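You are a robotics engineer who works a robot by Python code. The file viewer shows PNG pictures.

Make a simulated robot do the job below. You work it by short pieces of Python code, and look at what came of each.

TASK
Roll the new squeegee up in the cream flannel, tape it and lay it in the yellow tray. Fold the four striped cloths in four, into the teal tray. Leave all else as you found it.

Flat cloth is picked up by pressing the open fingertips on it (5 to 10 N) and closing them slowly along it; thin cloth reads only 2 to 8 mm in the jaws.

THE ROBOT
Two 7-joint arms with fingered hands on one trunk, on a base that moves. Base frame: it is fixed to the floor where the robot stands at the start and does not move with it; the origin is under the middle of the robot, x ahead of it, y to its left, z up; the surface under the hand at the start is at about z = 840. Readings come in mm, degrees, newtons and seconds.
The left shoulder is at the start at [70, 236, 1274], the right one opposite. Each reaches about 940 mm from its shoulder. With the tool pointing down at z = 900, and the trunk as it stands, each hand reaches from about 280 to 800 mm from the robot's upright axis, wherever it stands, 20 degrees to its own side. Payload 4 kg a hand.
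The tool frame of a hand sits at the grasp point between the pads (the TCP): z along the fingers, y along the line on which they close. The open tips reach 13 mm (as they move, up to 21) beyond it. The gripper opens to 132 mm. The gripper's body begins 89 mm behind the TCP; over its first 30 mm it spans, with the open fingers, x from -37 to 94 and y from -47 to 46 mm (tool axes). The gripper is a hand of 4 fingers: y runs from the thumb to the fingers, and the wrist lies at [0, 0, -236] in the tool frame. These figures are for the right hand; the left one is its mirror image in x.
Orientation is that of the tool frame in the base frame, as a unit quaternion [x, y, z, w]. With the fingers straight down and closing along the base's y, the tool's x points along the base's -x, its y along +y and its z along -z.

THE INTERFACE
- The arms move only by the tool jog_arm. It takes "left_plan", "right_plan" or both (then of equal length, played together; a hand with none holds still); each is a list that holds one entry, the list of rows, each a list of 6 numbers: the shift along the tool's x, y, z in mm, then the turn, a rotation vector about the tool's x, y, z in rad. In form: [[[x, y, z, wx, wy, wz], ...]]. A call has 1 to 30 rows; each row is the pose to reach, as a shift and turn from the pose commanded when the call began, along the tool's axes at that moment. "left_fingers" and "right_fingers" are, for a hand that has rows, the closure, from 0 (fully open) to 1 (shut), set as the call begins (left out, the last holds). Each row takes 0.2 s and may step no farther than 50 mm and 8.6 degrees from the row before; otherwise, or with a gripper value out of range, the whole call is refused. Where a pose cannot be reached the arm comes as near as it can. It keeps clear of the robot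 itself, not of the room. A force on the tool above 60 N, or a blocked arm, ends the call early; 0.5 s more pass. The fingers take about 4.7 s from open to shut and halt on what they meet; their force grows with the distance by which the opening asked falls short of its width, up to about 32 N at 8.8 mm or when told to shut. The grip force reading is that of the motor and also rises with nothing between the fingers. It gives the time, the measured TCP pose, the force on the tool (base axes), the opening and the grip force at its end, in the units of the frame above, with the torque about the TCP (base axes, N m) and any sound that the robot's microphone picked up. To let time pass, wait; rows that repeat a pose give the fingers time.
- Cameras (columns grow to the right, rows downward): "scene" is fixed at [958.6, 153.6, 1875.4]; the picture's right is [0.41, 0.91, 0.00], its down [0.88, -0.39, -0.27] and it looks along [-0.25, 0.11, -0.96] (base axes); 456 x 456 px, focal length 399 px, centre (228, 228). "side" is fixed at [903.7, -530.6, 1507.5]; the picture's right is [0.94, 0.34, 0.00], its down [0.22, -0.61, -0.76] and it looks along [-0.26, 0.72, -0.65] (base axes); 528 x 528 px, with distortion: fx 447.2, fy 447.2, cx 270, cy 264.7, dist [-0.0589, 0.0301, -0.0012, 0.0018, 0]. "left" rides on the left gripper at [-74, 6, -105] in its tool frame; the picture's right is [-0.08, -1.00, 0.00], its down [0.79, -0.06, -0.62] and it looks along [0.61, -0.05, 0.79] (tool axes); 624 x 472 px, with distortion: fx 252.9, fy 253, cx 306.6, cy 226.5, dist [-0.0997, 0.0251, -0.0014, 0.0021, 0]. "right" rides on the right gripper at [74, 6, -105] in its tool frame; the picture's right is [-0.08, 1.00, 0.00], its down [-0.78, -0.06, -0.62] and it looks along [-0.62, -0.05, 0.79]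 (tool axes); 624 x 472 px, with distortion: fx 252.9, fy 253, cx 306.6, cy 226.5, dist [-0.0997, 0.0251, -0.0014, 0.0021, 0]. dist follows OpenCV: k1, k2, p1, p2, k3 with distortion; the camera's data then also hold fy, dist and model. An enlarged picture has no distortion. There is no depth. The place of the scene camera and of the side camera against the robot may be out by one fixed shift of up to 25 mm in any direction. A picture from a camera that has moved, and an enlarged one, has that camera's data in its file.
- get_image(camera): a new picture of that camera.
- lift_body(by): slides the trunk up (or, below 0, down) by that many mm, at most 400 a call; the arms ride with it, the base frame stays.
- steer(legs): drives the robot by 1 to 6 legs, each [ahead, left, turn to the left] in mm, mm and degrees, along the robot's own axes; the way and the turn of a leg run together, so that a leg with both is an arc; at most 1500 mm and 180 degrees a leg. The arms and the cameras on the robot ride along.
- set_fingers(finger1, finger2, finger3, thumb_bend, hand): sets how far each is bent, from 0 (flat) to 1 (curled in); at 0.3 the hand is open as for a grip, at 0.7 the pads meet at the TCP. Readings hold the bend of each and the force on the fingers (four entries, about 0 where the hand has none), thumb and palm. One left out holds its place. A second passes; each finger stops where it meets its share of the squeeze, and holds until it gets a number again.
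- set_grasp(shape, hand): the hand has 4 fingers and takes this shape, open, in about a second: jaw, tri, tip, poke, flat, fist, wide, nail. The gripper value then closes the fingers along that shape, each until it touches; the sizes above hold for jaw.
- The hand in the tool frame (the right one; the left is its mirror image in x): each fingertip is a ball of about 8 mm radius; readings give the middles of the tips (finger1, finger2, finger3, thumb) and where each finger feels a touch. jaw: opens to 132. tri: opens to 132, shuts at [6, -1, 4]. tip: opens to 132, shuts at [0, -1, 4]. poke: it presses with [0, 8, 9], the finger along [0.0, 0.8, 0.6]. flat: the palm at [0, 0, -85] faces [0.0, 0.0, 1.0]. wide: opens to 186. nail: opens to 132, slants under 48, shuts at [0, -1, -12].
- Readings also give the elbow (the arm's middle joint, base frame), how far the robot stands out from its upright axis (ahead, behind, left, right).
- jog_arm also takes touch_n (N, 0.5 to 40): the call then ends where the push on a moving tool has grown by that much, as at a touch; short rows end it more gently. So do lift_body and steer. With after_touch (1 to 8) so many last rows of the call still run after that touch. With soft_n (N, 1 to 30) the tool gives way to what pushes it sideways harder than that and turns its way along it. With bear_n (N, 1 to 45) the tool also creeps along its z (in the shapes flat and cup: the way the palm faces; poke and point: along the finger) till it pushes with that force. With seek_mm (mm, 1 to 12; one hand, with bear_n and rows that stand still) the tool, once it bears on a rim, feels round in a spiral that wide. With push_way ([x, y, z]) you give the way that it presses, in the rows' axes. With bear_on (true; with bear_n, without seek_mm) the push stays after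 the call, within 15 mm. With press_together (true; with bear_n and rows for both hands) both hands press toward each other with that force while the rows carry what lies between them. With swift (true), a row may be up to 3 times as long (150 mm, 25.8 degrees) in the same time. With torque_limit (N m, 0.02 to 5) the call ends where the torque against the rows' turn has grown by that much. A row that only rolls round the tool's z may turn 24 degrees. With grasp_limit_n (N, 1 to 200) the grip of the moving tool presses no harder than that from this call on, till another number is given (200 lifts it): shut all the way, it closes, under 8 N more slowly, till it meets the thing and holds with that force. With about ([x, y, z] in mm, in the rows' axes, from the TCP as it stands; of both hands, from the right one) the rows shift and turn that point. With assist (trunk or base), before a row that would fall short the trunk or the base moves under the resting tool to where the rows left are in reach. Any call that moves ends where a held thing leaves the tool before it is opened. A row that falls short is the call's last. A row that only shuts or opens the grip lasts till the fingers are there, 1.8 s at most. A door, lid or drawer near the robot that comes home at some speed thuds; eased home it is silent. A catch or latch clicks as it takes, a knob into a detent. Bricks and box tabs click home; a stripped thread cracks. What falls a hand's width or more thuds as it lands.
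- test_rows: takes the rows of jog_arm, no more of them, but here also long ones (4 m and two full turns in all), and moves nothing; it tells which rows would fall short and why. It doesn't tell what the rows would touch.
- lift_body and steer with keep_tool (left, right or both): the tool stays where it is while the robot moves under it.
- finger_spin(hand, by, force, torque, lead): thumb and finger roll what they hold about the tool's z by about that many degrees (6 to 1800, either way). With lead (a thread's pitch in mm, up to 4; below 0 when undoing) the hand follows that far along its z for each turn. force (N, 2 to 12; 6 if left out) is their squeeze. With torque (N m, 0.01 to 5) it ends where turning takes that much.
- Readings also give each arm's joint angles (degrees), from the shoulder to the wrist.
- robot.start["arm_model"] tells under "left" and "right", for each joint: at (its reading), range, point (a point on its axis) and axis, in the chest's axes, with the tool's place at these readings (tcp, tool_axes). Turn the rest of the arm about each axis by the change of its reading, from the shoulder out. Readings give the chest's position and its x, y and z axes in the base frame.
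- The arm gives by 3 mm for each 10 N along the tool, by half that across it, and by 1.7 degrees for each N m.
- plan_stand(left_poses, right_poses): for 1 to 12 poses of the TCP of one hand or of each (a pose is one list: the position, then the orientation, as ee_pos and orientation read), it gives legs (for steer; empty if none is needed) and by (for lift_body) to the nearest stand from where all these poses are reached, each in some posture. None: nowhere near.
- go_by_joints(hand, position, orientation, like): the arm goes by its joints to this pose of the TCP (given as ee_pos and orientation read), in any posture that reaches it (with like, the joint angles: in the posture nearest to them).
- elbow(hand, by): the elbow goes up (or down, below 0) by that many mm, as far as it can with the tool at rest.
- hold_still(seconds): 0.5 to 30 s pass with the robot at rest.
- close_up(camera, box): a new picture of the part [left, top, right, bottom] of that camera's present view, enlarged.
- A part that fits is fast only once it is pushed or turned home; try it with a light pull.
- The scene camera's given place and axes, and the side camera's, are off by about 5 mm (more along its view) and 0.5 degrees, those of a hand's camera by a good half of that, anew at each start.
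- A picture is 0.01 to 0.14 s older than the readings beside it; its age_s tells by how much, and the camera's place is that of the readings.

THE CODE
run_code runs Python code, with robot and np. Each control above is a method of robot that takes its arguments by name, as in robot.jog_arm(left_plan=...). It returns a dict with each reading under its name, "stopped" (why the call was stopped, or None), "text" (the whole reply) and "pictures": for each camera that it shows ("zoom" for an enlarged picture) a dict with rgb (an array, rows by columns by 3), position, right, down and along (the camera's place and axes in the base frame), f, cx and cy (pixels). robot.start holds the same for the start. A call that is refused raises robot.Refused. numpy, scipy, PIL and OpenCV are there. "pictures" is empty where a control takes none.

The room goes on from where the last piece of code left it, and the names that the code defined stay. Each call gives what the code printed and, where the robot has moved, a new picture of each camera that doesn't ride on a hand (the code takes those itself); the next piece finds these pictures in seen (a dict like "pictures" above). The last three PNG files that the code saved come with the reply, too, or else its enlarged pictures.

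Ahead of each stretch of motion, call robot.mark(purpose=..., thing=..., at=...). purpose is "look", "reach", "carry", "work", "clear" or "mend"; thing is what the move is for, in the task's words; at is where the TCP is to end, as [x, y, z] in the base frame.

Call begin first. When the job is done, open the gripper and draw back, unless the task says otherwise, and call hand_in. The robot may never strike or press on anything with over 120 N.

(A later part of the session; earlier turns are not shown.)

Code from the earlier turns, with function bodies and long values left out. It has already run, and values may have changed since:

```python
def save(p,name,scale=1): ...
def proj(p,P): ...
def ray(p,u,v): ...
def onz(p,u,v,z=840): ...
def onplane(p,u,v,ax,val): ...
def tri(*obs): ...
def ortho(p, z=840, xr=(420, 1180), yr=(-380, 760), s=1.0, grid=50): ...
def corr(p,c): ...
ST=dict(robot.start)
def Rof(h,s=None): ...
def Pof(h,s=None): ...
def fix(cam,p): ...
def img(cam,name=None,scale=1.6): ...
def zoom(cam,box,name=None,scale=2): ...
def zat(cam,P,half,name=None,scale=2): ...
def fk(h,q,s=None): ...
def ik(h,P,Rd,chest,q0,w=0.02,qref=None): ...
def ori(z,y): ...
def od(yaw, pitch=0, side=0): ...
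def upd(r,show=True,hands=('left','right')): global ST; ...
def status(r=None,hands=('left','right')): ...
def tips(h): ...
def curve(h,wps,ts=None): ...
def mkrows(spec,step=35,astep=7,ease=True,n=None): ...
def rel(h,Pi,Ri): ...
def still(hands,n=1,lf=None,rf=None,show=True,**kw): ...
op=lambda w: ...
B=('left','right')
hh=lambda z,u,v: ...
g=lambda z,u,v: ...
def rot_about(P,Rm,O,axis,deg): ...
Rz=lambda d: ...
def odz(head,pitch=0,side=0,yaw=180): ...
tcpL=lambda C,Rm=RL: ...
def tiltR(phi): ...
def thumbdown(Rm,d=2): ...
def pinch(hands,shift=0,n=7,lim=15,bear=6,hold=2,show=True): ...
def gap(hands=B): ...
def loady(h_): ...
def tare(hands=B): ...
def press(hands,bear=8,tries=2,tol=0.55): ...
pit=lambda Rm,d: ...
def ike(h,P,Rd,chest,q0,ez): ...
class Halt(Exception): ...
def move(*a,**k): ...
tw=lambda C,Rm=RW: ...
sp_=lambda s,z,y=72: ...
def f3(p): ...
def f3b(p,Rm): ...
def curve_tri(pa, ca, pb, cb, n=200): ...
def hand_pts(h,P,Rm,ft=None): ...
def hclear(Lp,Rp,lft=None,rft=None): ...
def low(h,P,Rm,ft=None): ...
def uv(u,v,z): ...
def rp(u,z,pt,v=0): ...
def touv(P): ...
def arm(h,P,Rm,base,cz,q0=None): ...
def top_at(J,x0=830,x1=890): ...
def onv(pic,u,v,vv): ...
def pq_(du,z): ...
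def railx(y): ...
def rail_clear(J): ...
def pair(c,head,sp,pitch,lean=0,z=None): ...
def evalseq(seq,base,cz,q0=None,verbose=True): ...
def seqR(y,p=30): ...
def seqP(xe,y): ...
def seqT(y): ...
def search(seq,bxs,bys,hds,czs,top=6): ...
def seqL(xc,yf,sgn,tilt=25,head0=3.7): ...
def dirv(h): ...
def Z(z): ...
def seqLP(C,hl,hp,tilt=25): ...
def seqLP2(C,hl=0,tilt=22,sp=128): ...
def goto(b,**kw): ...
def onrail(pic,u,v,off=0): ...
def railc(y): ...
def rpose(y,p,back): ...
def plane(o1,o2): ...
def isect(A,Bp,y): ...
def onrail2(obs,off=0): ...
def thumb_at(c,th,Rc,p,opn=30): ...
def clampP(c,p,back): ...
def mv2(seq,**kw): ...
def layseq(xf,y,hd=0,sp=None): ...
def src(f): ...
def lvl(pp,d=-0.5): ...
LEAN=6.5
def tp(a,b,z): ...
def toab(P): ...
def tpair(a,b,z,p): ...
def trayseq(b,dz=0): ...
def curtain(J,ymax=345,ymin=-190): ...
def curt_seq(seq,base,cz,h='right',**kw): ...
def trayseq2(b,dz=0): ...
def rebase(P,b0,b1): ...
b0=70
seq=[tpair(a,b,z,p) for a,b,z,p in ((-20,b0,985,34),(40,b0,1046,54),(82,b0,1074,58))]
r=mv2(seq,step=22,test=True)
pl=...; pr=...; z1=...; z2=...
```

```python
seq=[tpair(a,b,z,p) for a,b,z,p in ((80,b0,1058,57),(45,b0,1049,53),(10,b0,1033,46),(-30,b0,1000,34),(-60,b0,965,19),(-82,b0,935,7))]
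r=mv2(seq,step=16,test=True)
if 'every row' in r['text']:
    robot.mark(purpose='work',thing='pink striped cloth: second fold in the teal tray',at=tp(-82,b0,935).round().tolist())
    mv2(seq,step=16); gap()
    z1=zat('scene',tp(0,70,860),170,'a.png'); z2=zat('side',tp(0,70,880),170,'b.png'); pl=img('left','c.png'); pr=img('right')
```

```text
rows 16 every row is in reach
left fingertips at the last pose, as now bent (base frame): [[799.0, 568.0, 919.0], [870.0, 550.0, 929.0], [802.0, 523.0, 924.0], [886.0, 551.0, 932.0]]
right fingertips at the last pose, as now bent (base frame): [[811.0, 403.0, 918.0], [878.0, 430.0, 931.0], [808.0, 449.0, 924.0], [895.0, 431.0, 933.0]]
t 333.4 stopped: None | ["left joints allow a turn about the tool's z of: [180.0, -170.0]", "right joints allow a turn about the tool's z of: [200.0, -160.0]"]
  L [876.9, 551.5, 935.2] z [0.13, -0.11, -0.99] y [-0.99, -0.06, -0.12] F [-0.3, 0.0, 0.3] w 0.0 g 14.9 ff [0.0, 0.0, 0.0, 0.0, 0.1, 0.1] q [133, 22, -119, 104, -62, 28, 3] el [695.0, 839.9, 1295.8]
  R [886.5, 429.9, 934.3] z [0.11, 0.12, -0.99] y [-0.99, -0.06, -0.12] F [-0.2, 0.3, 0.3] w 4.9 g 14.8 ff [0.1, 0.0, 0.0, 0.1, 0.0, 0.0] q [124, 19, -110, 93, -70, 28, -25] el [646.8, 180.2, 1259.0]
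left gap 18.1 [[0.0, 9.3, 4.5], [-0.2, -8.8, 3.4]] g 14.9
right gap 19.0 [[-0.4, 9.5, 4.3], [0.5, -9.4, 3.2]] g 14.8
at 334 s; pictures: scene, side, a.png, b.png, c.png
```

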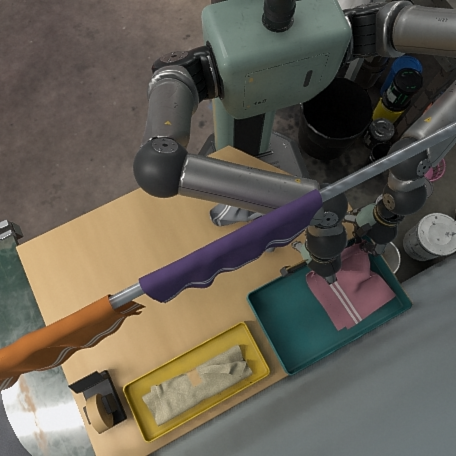

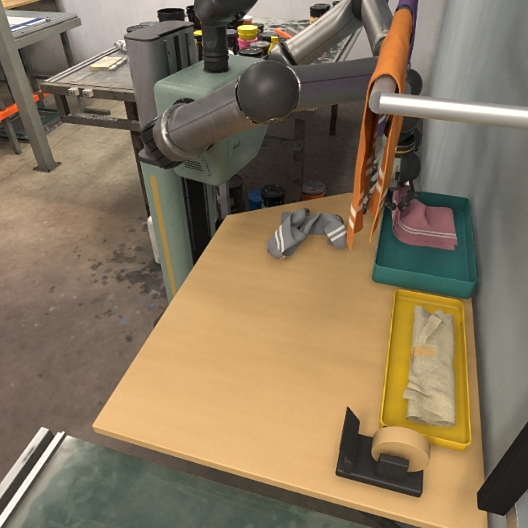

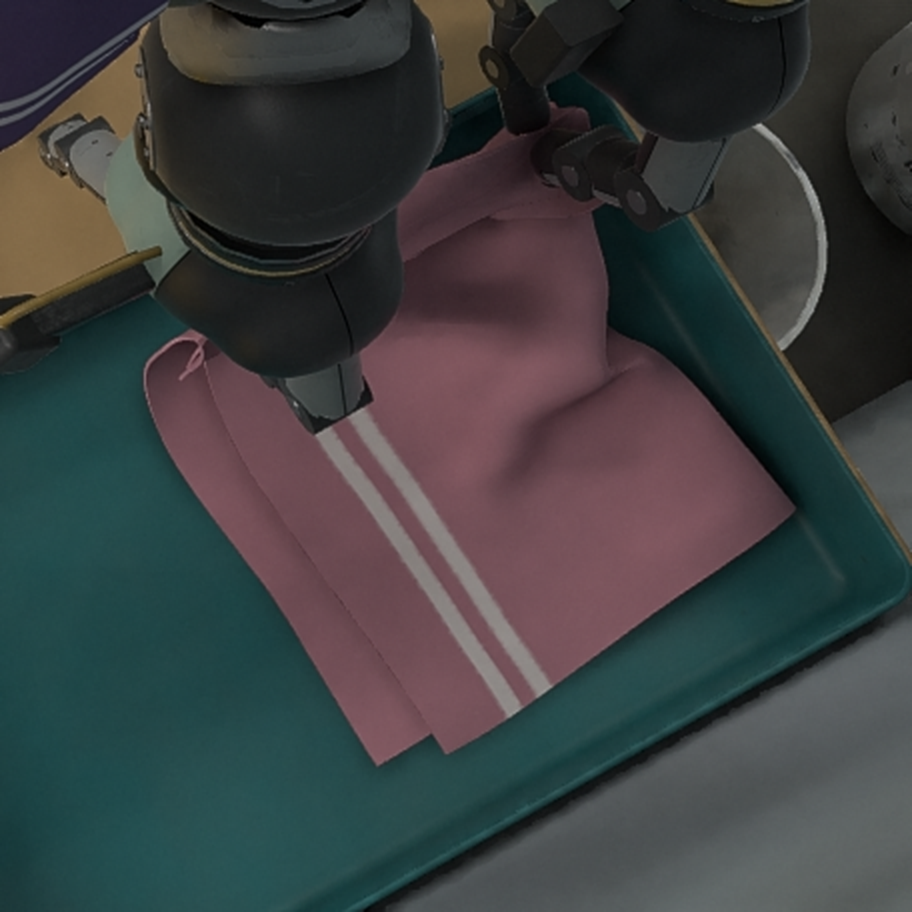

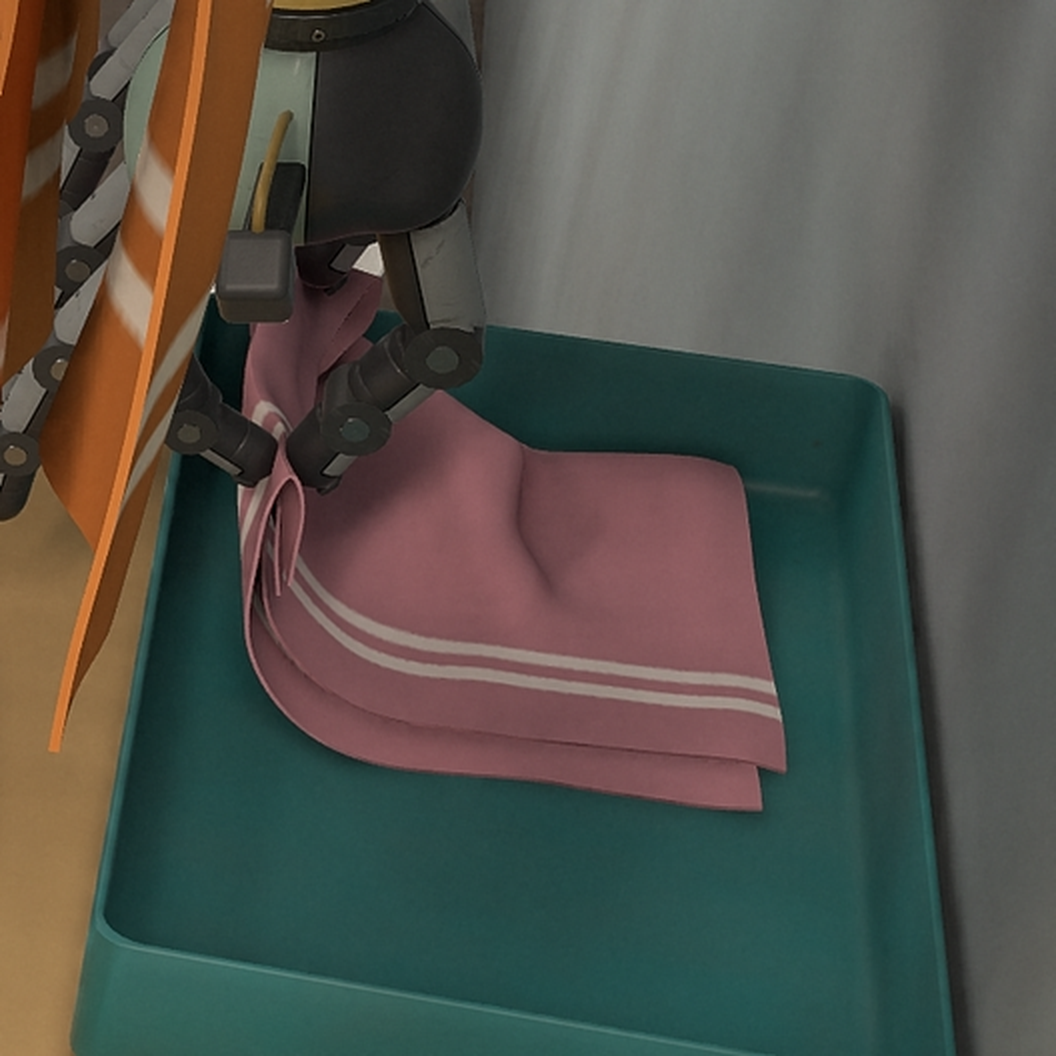

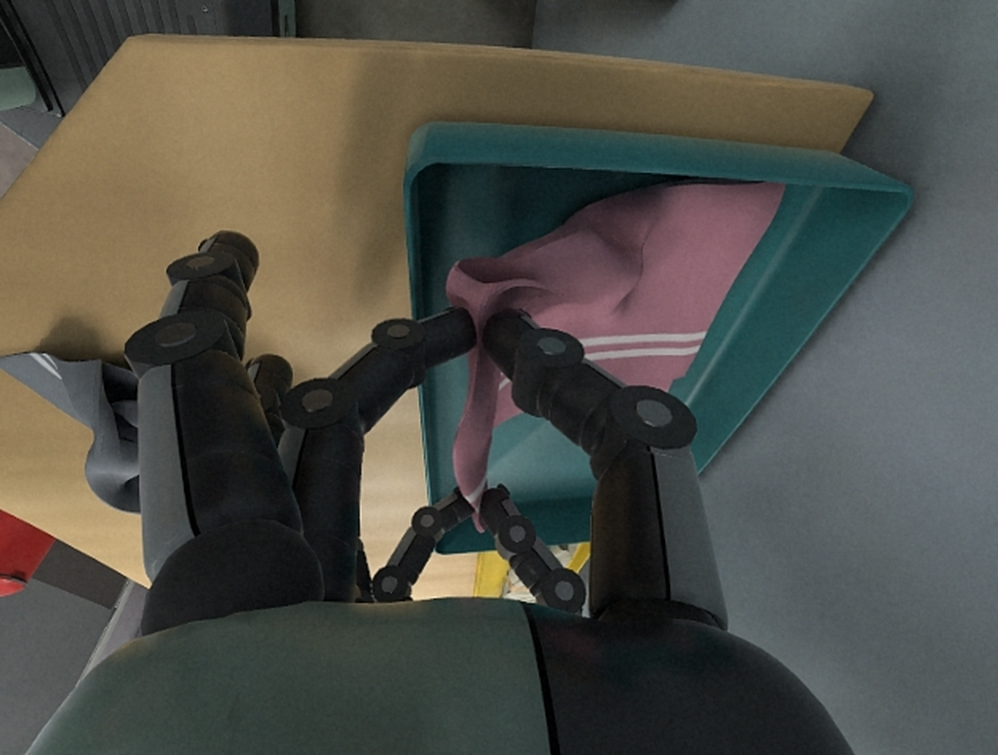

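```python
for nm,o in (('top corner',(hh(z1,445,754),hh(z2,786,771))),('low corner',(hh(z1,378,766),hh(z2,762,810))),('far-left',(hh(z1,795,510),hh(z2,738,468))),('kink',(hh(z1,610,372),hh(z2,522,450))),('kink2',(hh(z1,497,492),hh(z2,555,592))),('hemR',(hh(z1,182,378),hh(z2,279,594))),('hemL',(hh(z1,607,200),hh(z2,383,275)))):
    X,e=tri(*o); print(nm,toab(X).round(1),e)
```

```text
top corner [ 83.3  15.7 845.2] [0.5, 0.5]
low corner [ 75.7  -7.4 846.3] [0.6, 0.6]
far-left [ 69.7 167.2 854.9] [0.2, 0.2]
kink [ -1.9 129.8 872.5] [0.5, 0.5]
kink2 [ 14.3  77.9 854.8] [0.9, 0.9]
hemR [-71.  -10.3 896.8] [1.4, 1.4]
hemL [-54.  143.1 920.2] [0.6, 0.6]
at 334 s; pictures: none, as the robot has not moved
```

```python
seq=[tpair(a,b,z,p) for a,b,z,p in ((-58,b0,925,3),(-10,b0+1,916,1),(38,b0+1,910,8),(54,b0+1,903,13))]
r=mv2(seq,step=16,test=True)
if 'every row' in r['text']:
    robot.mark(purpose='work',thing='pink striped cloth: second fold in the teal tray',at=tp(54,b0,903).round().tolist())
    mv2(seq,step=16); gap()
    z1=zat('scene',tp(20,70,860),150,'a.png'); z2=zat('side',tp(20,70,880),150,'b.png'); pl=img('left','c.png'); pr=img('right')
```

```text
rows 11 every row is in reach
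left fingertips at the last pose, as now bent (base frame): [[937.0, 578.0, 879.0], [1006.0, 560.0, 896.0], [940.0, 533.0, 884.0], [1023.0, 561.0, 902.0]]
right fingertips at the last pose, as now bent (base frame): [[947.0, 413.0, 880.0], [1012.0, 440.0, 898.0], [944.0, 458.0, 885.0], [1030.0, 441.0, 903.0]]
t 336.6 stopped: None | ["left joints allow a turn about the tool's z of: [170.0, -200.0]", "right joints allow a turn about the tool's z of: [220.0, -150.0]"]
  L [1013.6, 561.0, 902.9] z [0.24, -0.1, -0.97] y [-0.97, -0.06, -0.23] F [-0.5, 0.3, 0.8] w 0.0 g 14.9 ff [0.0, 0.1, 0.0, 0.0, 0.0, 0.1] q [124, 15, -126, 80, -59, 25, -13] el [730.0, 795.9, 1254.0]
  R [1021.0, 440.4, 903.7] z [0.22, 0.13, -0.97] y [-0.97, -0.07, -0.22] F [-0.3, 0.3, 0.4] w 4.9 g 15.6 ff [0.1, 0.1, 0.1, 0.0, 0.0, 0.1] q [116, 4, -119, 61, -64, 30, -39] el [689.0, 262.1, 1220.0]
left gap 18.1 [[0.0, 9.3, 4.5], [-0.2, -8.8, 3.4]] g 14.9
right gap 19.0 [[-0.4, 9.5, 4.3], [0.5, -9.4, 3.2]] g 15.6
at 337 s; pictures: scene, side, a.png, b.png, c.png
```

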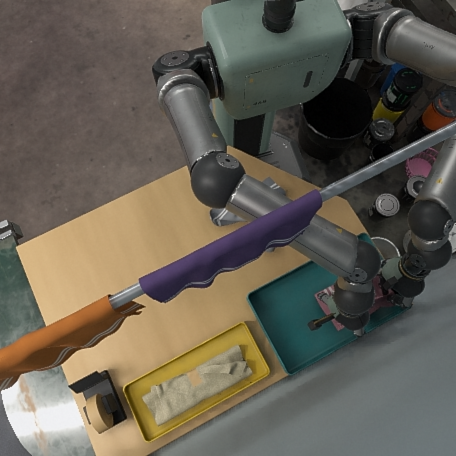

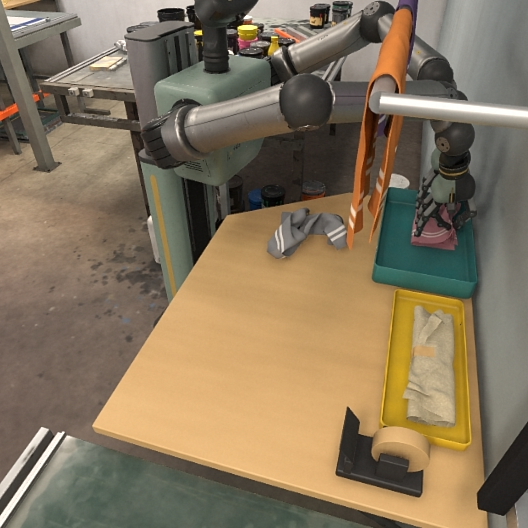

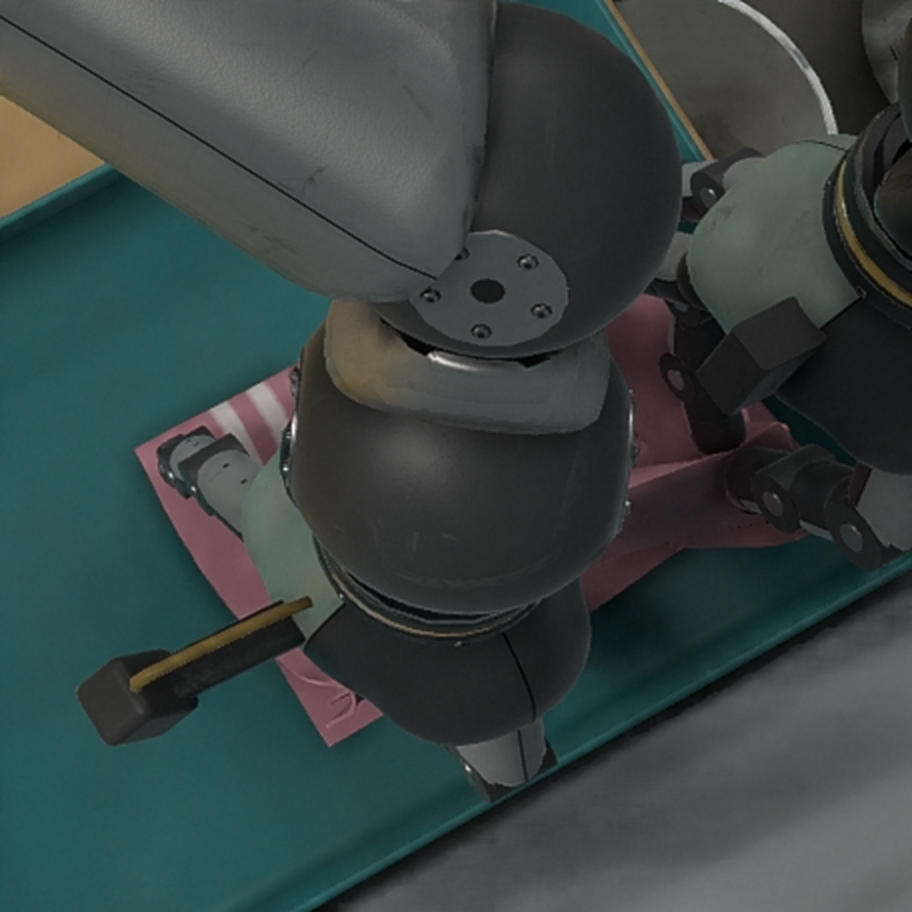

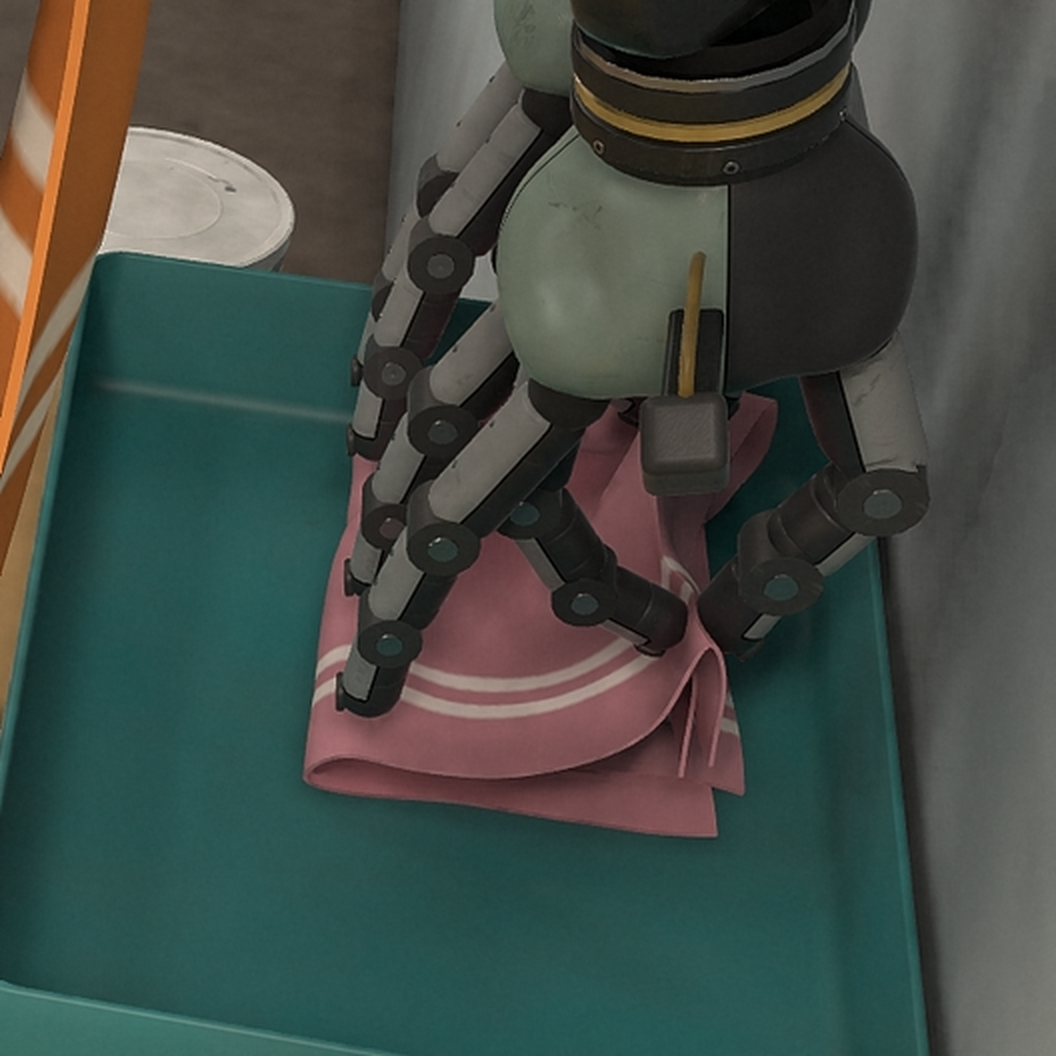

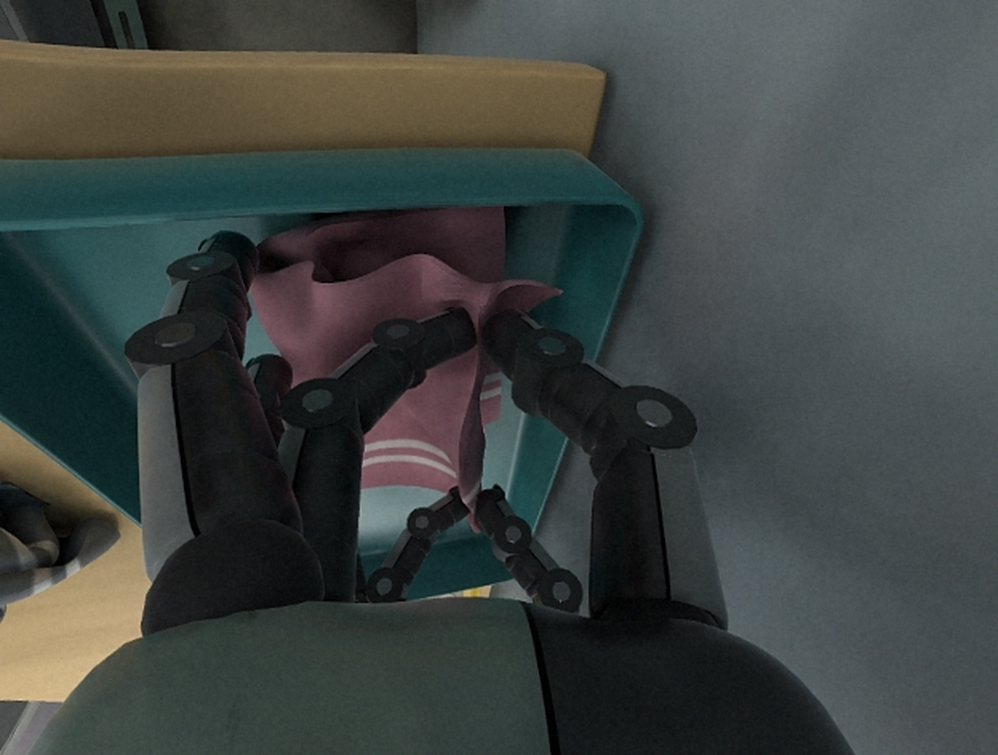

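```python
X,e=tri(hh(z1,135,452),hh(z2,305,775)); print('fold',toab(X).round(1),e)
seq=[tpair(a,b,z,p) for a,b,z,p in ((54,b0+1,889,11),(42,b0+1,877,7),(29,b0+1,868,2))]
robot.mark(purpose='work',thing='pink striped cloth: set the upper half down',at=tp(29,b0,868).round().tolist())
mv2(seq,step=8); gap()
z1=zat('scene',tp(20,70,860),150,'a.png'); z2=zat('side',tp(20,70,880),150,'b.png'); pl=img('left','c.png'); pr=img('right')
```

```text
fold [-29.1 -14.6 849.5] [0.7, 0.7]
t 338.6 stopped: None | ["left joints allow a turn about the tool's z of: [170.0, -200.0]", "right joints allow a turn about the tool's z of: [230.0, -150.0]"]
  L [987.8, 559.0, 868.5] z [0.04, -0.11, -0.99] y [-1.0, -0.07, -0.03] F [0.4, 0.1, 1.1] w 0.0 g 15.2 ff [0.0, 0.1, 0.0, 0.1, 0.0, 0.0] q [119, 13, -126, 74, -61, 35, -16] el [742.9, 782.1, 1231.1]
  R [996.4, 438.0, 868.9] z [0.03, 0.12, -0.99] y [-1.0, -0.06, -0.04] F [0.1, 0.4, 2.9] w 5.1 g 14.5 ff [0.0, 0.0, 0.0, 0.0, 0.0, 0.0] q [113, -2, -125, 51, -68, 43, -44] el [700.8, 297.0, 1197.1]
left gap 18.1 [[0.0, 9.3, 4.5], [-0.2, -8.8, 3.4]] g 15.2
right gap 19.0 [[-0.4, 9.5, 4.3], [0.5, -9.4, 3.2]] g 14.5
at 339 s; pictures: scene, side, a.png, b.png, c.png
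```

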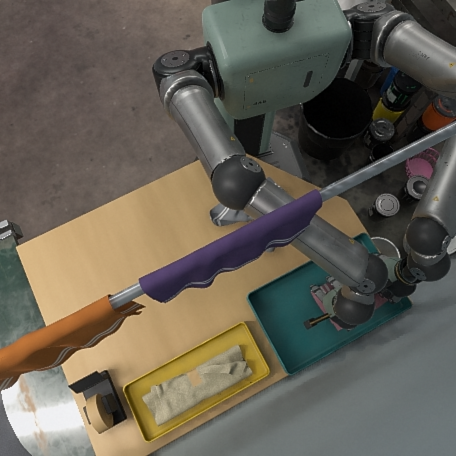

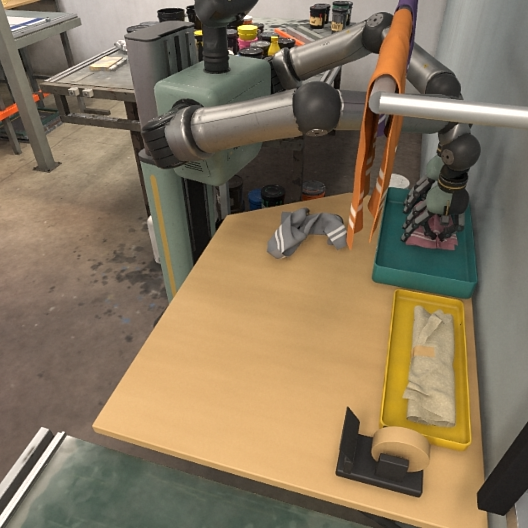

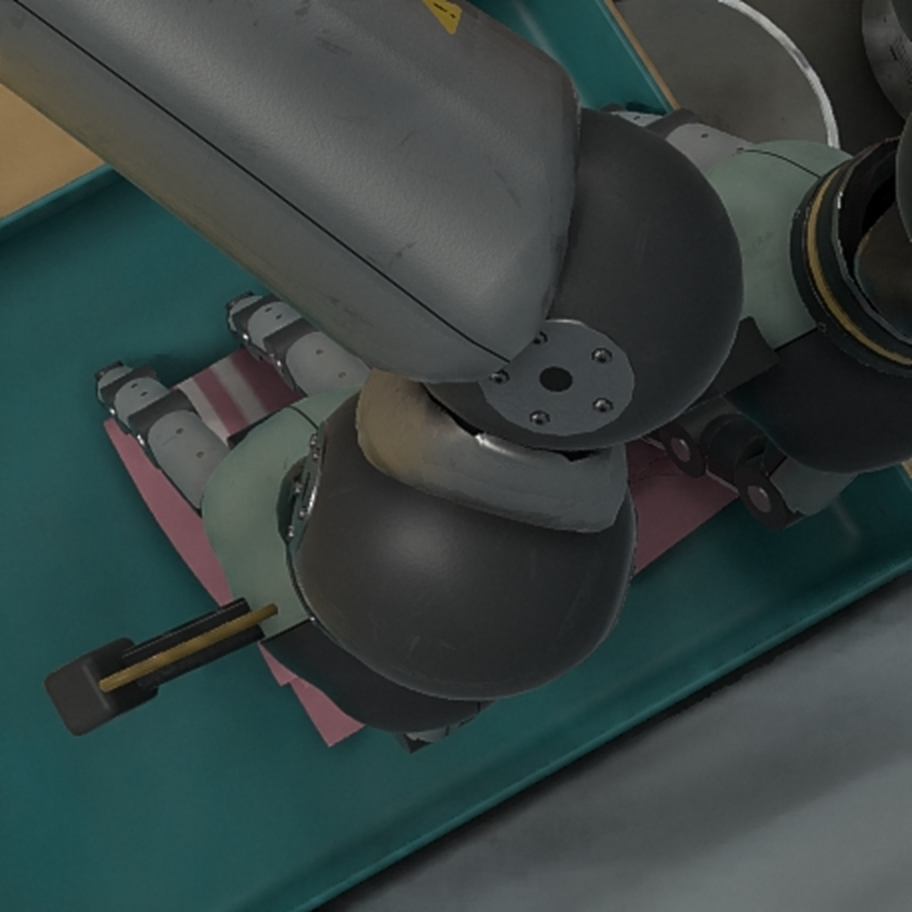

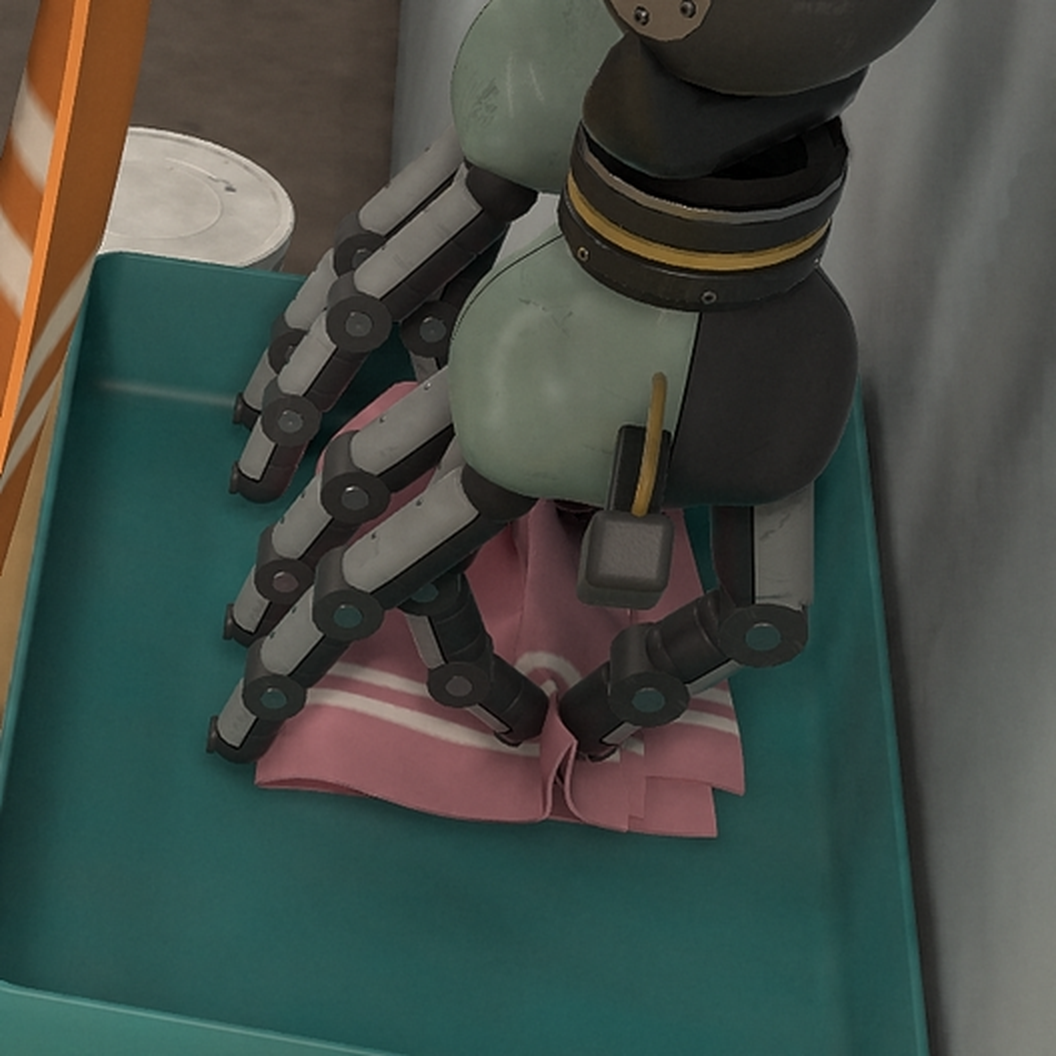

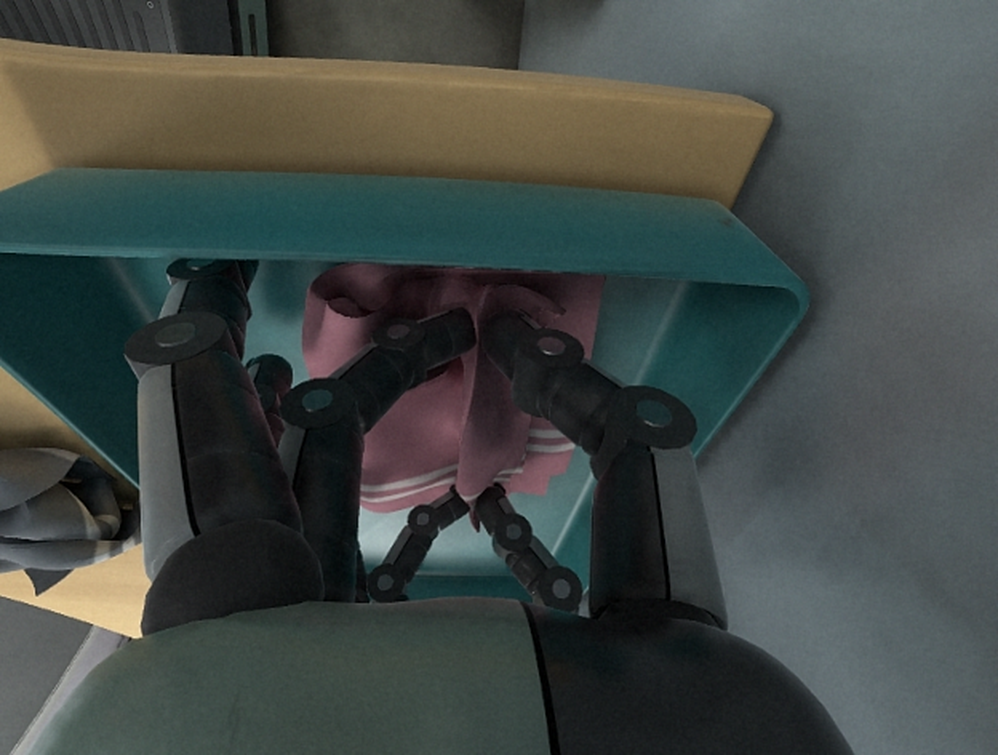

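```python
robot.mark(purpose='work',thing='pink striped cloth: smooth the hem out',at=tp(44,b0,868).round().tolist())
pp=tpair(44,b0+1,868,0.5); pp=((pp[0][0]-Z(1),pp[0][1]),(pp[1][0]+Z(0.3),pp[1][1]))
mv2([pp],n=6,ease=False,hold=1,lf=op(36),rf=op(36))
z2=zat('side',tp(20,70,880),150,'a.png')
robot.mark(purpose='clear',thing='pink striped cloth',at=tp(10,b0,950).round().tolist())
mv2([tpair(44,b0,895,2),tpair(20,b0-4,935,12),tpair(-30,b0-10,965,24)],step=22)
z1=zat('scene',tp(20,70,860),150,'b.png'); z2=zat('side',tp(20,70,880),150,'c.png'); pl=img('left'); pr=img('right')
```

```text
t 341.2 stopped: None | ["left joints allow a turn about the tool's z of: [160.0, -200.0]", "right joints allow a turn about the tool's z of: [240.0, -140.0]"]
  L [1002.9, 560.6, 867.2] z [0.02, -0.11, -0.99] y [-1.0, -0.06, -0.01] F [-0.4, 0.0, 0.4] w 37.4 g 0.1 ff [0.1, 0.1, 0.1, 0.0, 0.1, 0.0] q [118, 10, -129, 67, -62, 40, -20] el [746.9, 765.9, 1224.1]
  R [1009.3, 438.3, 867.5] z [0.0, 0.11, -0.99] y [-1.0, -0.06, -0.01] F [-0.2, 0.2, 0.5] w 37.0 g 0.1 ff [0.0, 0.0, 0.0, 0.0, 0.1, 0.0] q [111, -8, -133, 41, -68, 52, -48] el [704.2, 331.0, 1182.1]
t 343.8 stopped: None | ["left joints allow a turn about the tool's z of: [180.0, -170.0]", "right joints allow a turn about the tool's z of: [200.0, -160.0]"]
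  L [930.0, 543.9, 964.2] z [0.41, -0.08, -0.91] y [-0.91, -0.06, -0.4] F [-0.5, 0.5, 0.5] w 37.4 g 0.1 ff [0.1, 0.1, 0.0, 0.1, 0.1, 0.1] q [134, 20, -118, 105, -64, 13, 3] el [689.1, 829.0, 1303.9]
  R [938.2, 422.6, 965.1] z [0.4, 0.14, -0.91] y [-0.91, -0.06, -0.41] F [-0.1, 0.2, 0.4] w 37.0 g 0.0 ff [0.1, 0.1, 0.0, 0.0, 0.1, 0.0] q [124, 24, -107, 98, -66, 12, -25] el [635.1, 154.9, 1256.8]
at 345 s; pictures: scene, side, a.png, b.png, c.png
```

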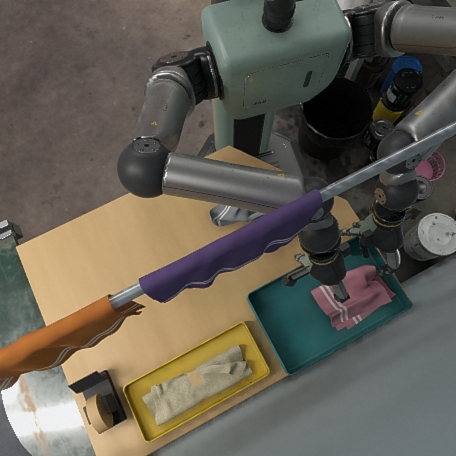

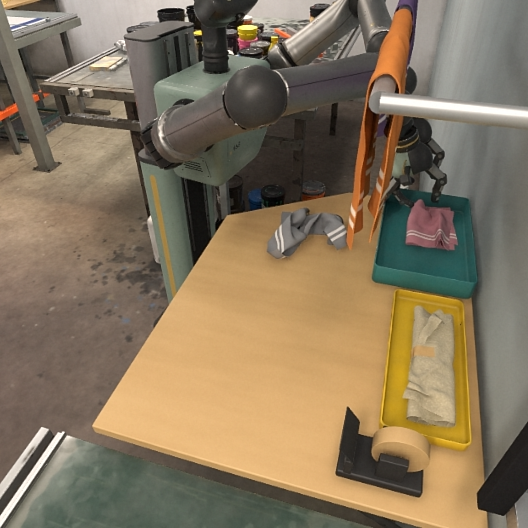

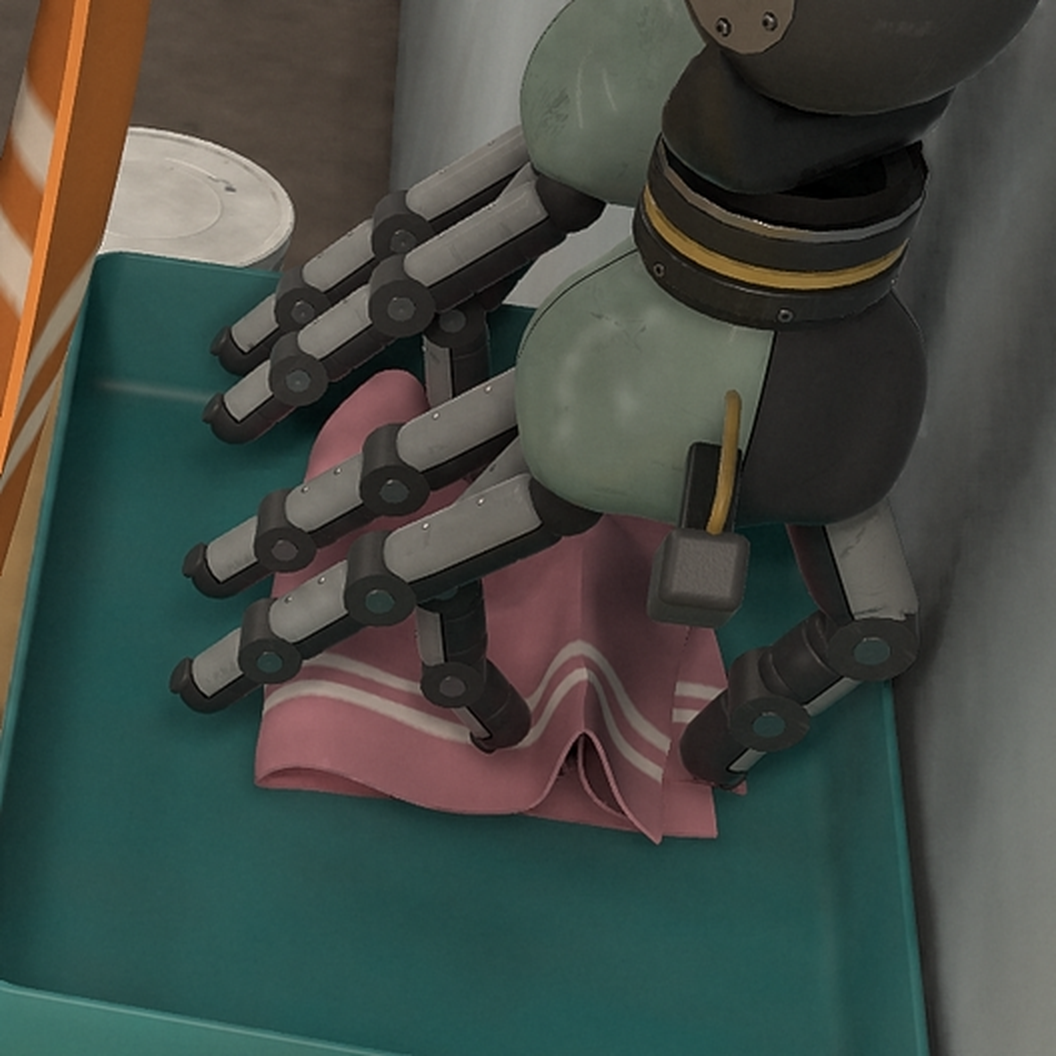

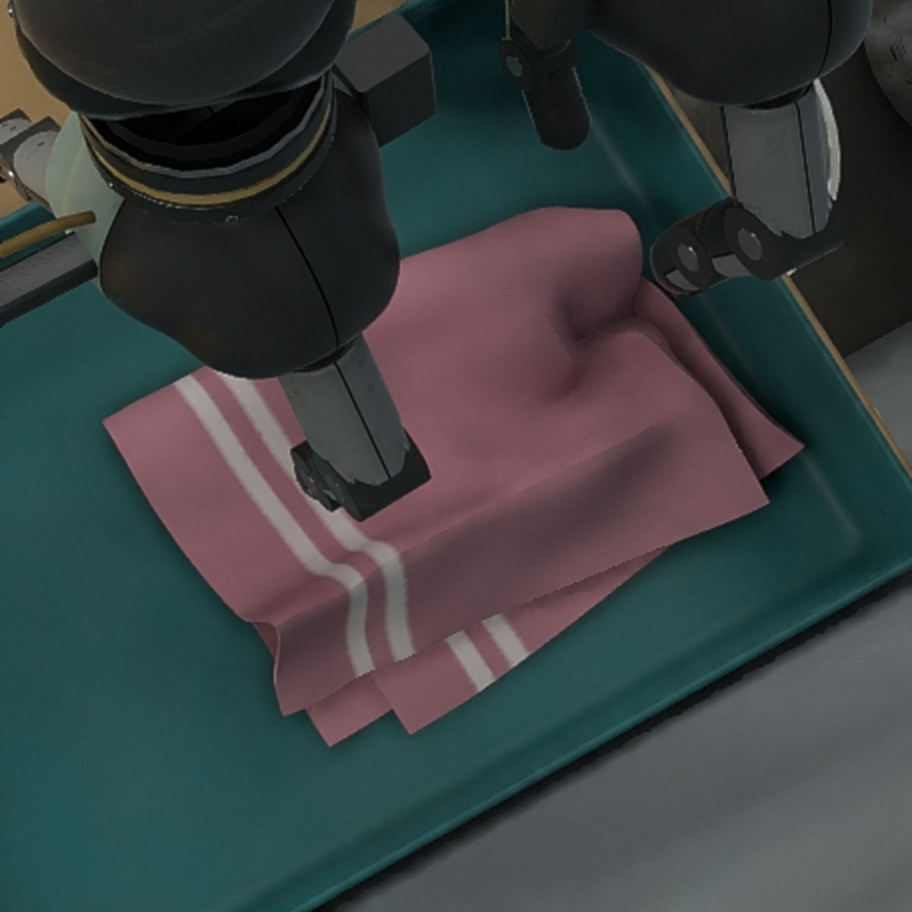

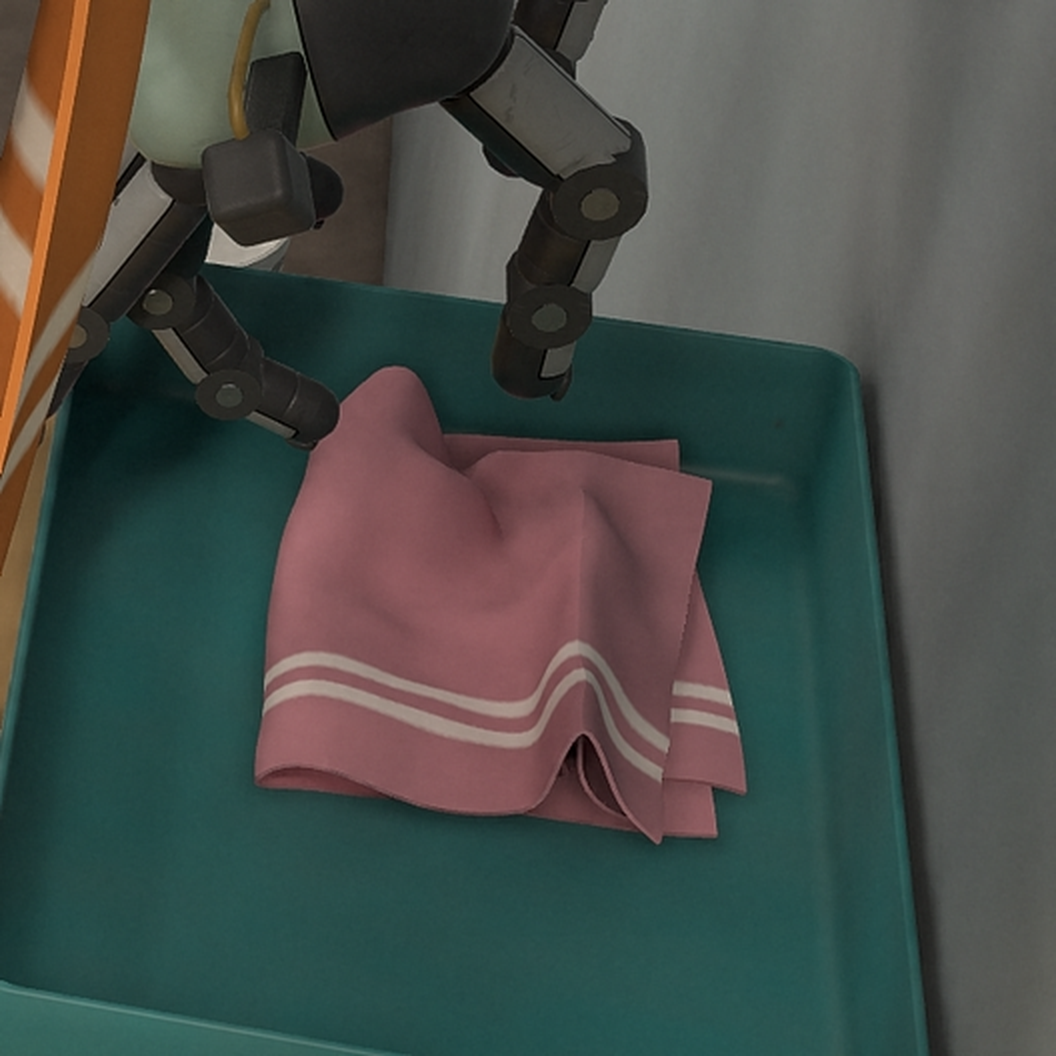

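```python
for nm,o in (('c1 top',(hh(z1,283,716),hh(z2,659,843))),('c3',(hh(z1,410,734),hh(z2,746,793))),('c4 low',(hh(z1,329,746),hh(z2,717,837))),('far-left top',(hh(z1,768,502),hh(z2,711,481))),('far-left low',(hh(z1,804,446),hh(z2,678,440))),('ridge R',(hh(z1,277,622),hh(z2,584,735))),('ridge L',(hh(z1,655,428),hh(z2,582,490))),('bulge',(hh(z1,622,215),hh(z2,395,367))),('fold R',(hh(z1,103,421),hh(z2,255,778)))):
    X,e=tri(*o); print(nm,toab(X).round(1),e)
save(pl,'a.png',1.6); save(pr,'b.png',1.6)
print(ST['left_fingertips'],ST['right_fingertips'])
```

```text
c1 top [ 61.  -15.6 847. ] [0.7, 0.7]
c3 [ 84.1  16.7 844.4] [0.6, 0.6]
c4 low [ 75.6  -7.7 846.3] [0.4, 0.4]
far-left top [ 75.3 148.4 857.5] [0.7, 0.7]
far-left low [ 66.4 167.9 857.7] [0.5, 0.5]
ridge R [ 35.5  -8.6 872.1] [0.2, 0.2]
ridge L [ 39.5 129.4 859.9] [1.0, 1.0]
bulge [-19.1 149.1 879.5] [1.3, 1.3]
fold R [-41.8 -18.3 848.6] [0.5, 0.5]
[[-23.3, 101.9, -12.3], [-0.6, 25.7, 4.9], [22.4, 102.0, -12.1], [0.1, -28.2, 3.0]] [[23.0, 101.8, -12.5], [0.1, 25.9, 4.1], [-22.4, 102.6, -11.7], [0.3, -27.5, 3.3]]
at 345 s; pictures: a.png, b.png
```

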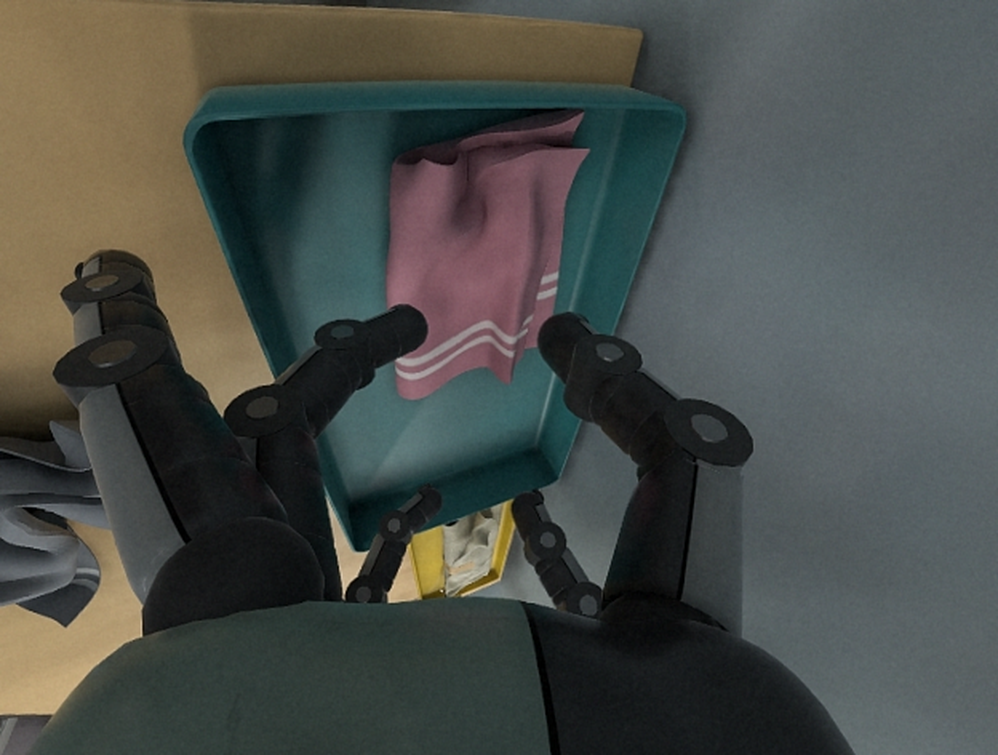

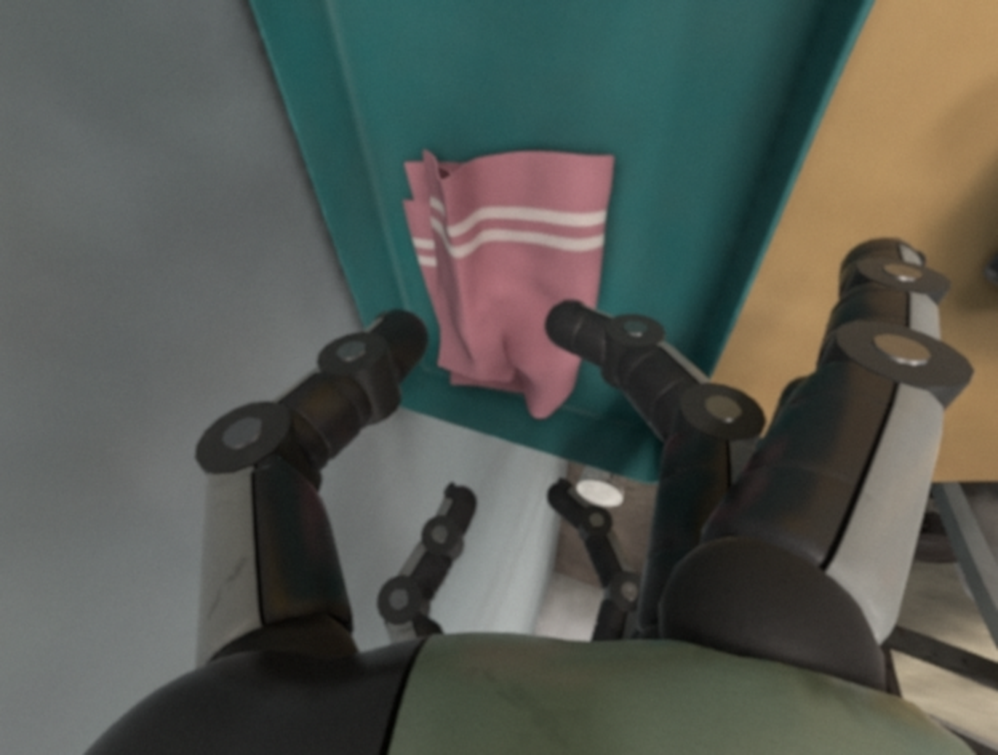

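```python
Rm=thumbdown(odz(3.6,0,LEAN),-0.5)
print(hclear((Pof('left'),Rof('left')),(tp(30,12,866),Rm)))
robot.mark(purpose='work',thing='pink striped cloth: smooth the ridge',at=tp(43,12,863).round().tolist())
move(R=[(tp(14,8,920),odz(3.6,8,LEAN)),(tp(29,12,888),Rm),(tp(29,12,868),Rm)],rf=op(30),step=20)
tare(['right'])
still(['right'],n=4,bear_n=4); print('load y',loady('right'))
z2=zat('side',tp(20,70,880),150,'a.png')
```

```text
(np.float64(48.8), array([964., 547., 989.]), array([993., 479., 983.]))
t 347.5 stopped: None | ["right joints allow a turn about the tool's z of: [230.0, -150.0]"]
  R [995.9, 441.4, 868.0] z [0.0, 0.12, -0.99] y [-1.0, -0.06, -0.01] F [-0.1, 0.0, 0.5] w 29.4 g 0.1 ff [0.1, 0.0, 0.0, 0.1, 0.1, 0.1] q [111, -5, -125, 45, -72, 45, -49] el [704.1, 313.0, 1186.0]
t 348.6 stopped: None | ["right joints allow a turn about the tool's z of: [230.0, -150.0]"]
  R [995.3, 441.0, 864.4] z [0.0, 0.12, -0.99] y [-1.0, -0.06, -0.01] F [0.0, -0.7, 5.0] w 29.8 g 0.0 ff [0.1, 0.0, 0.0, 0.0, 0.0, 0.0] q [111, -4, -125, 46, -72, 44, -49] el [705.0, 311.0, 1183.8]
load y 13.485763153066866
at 349 s; pictures: scene, side, a.png
```

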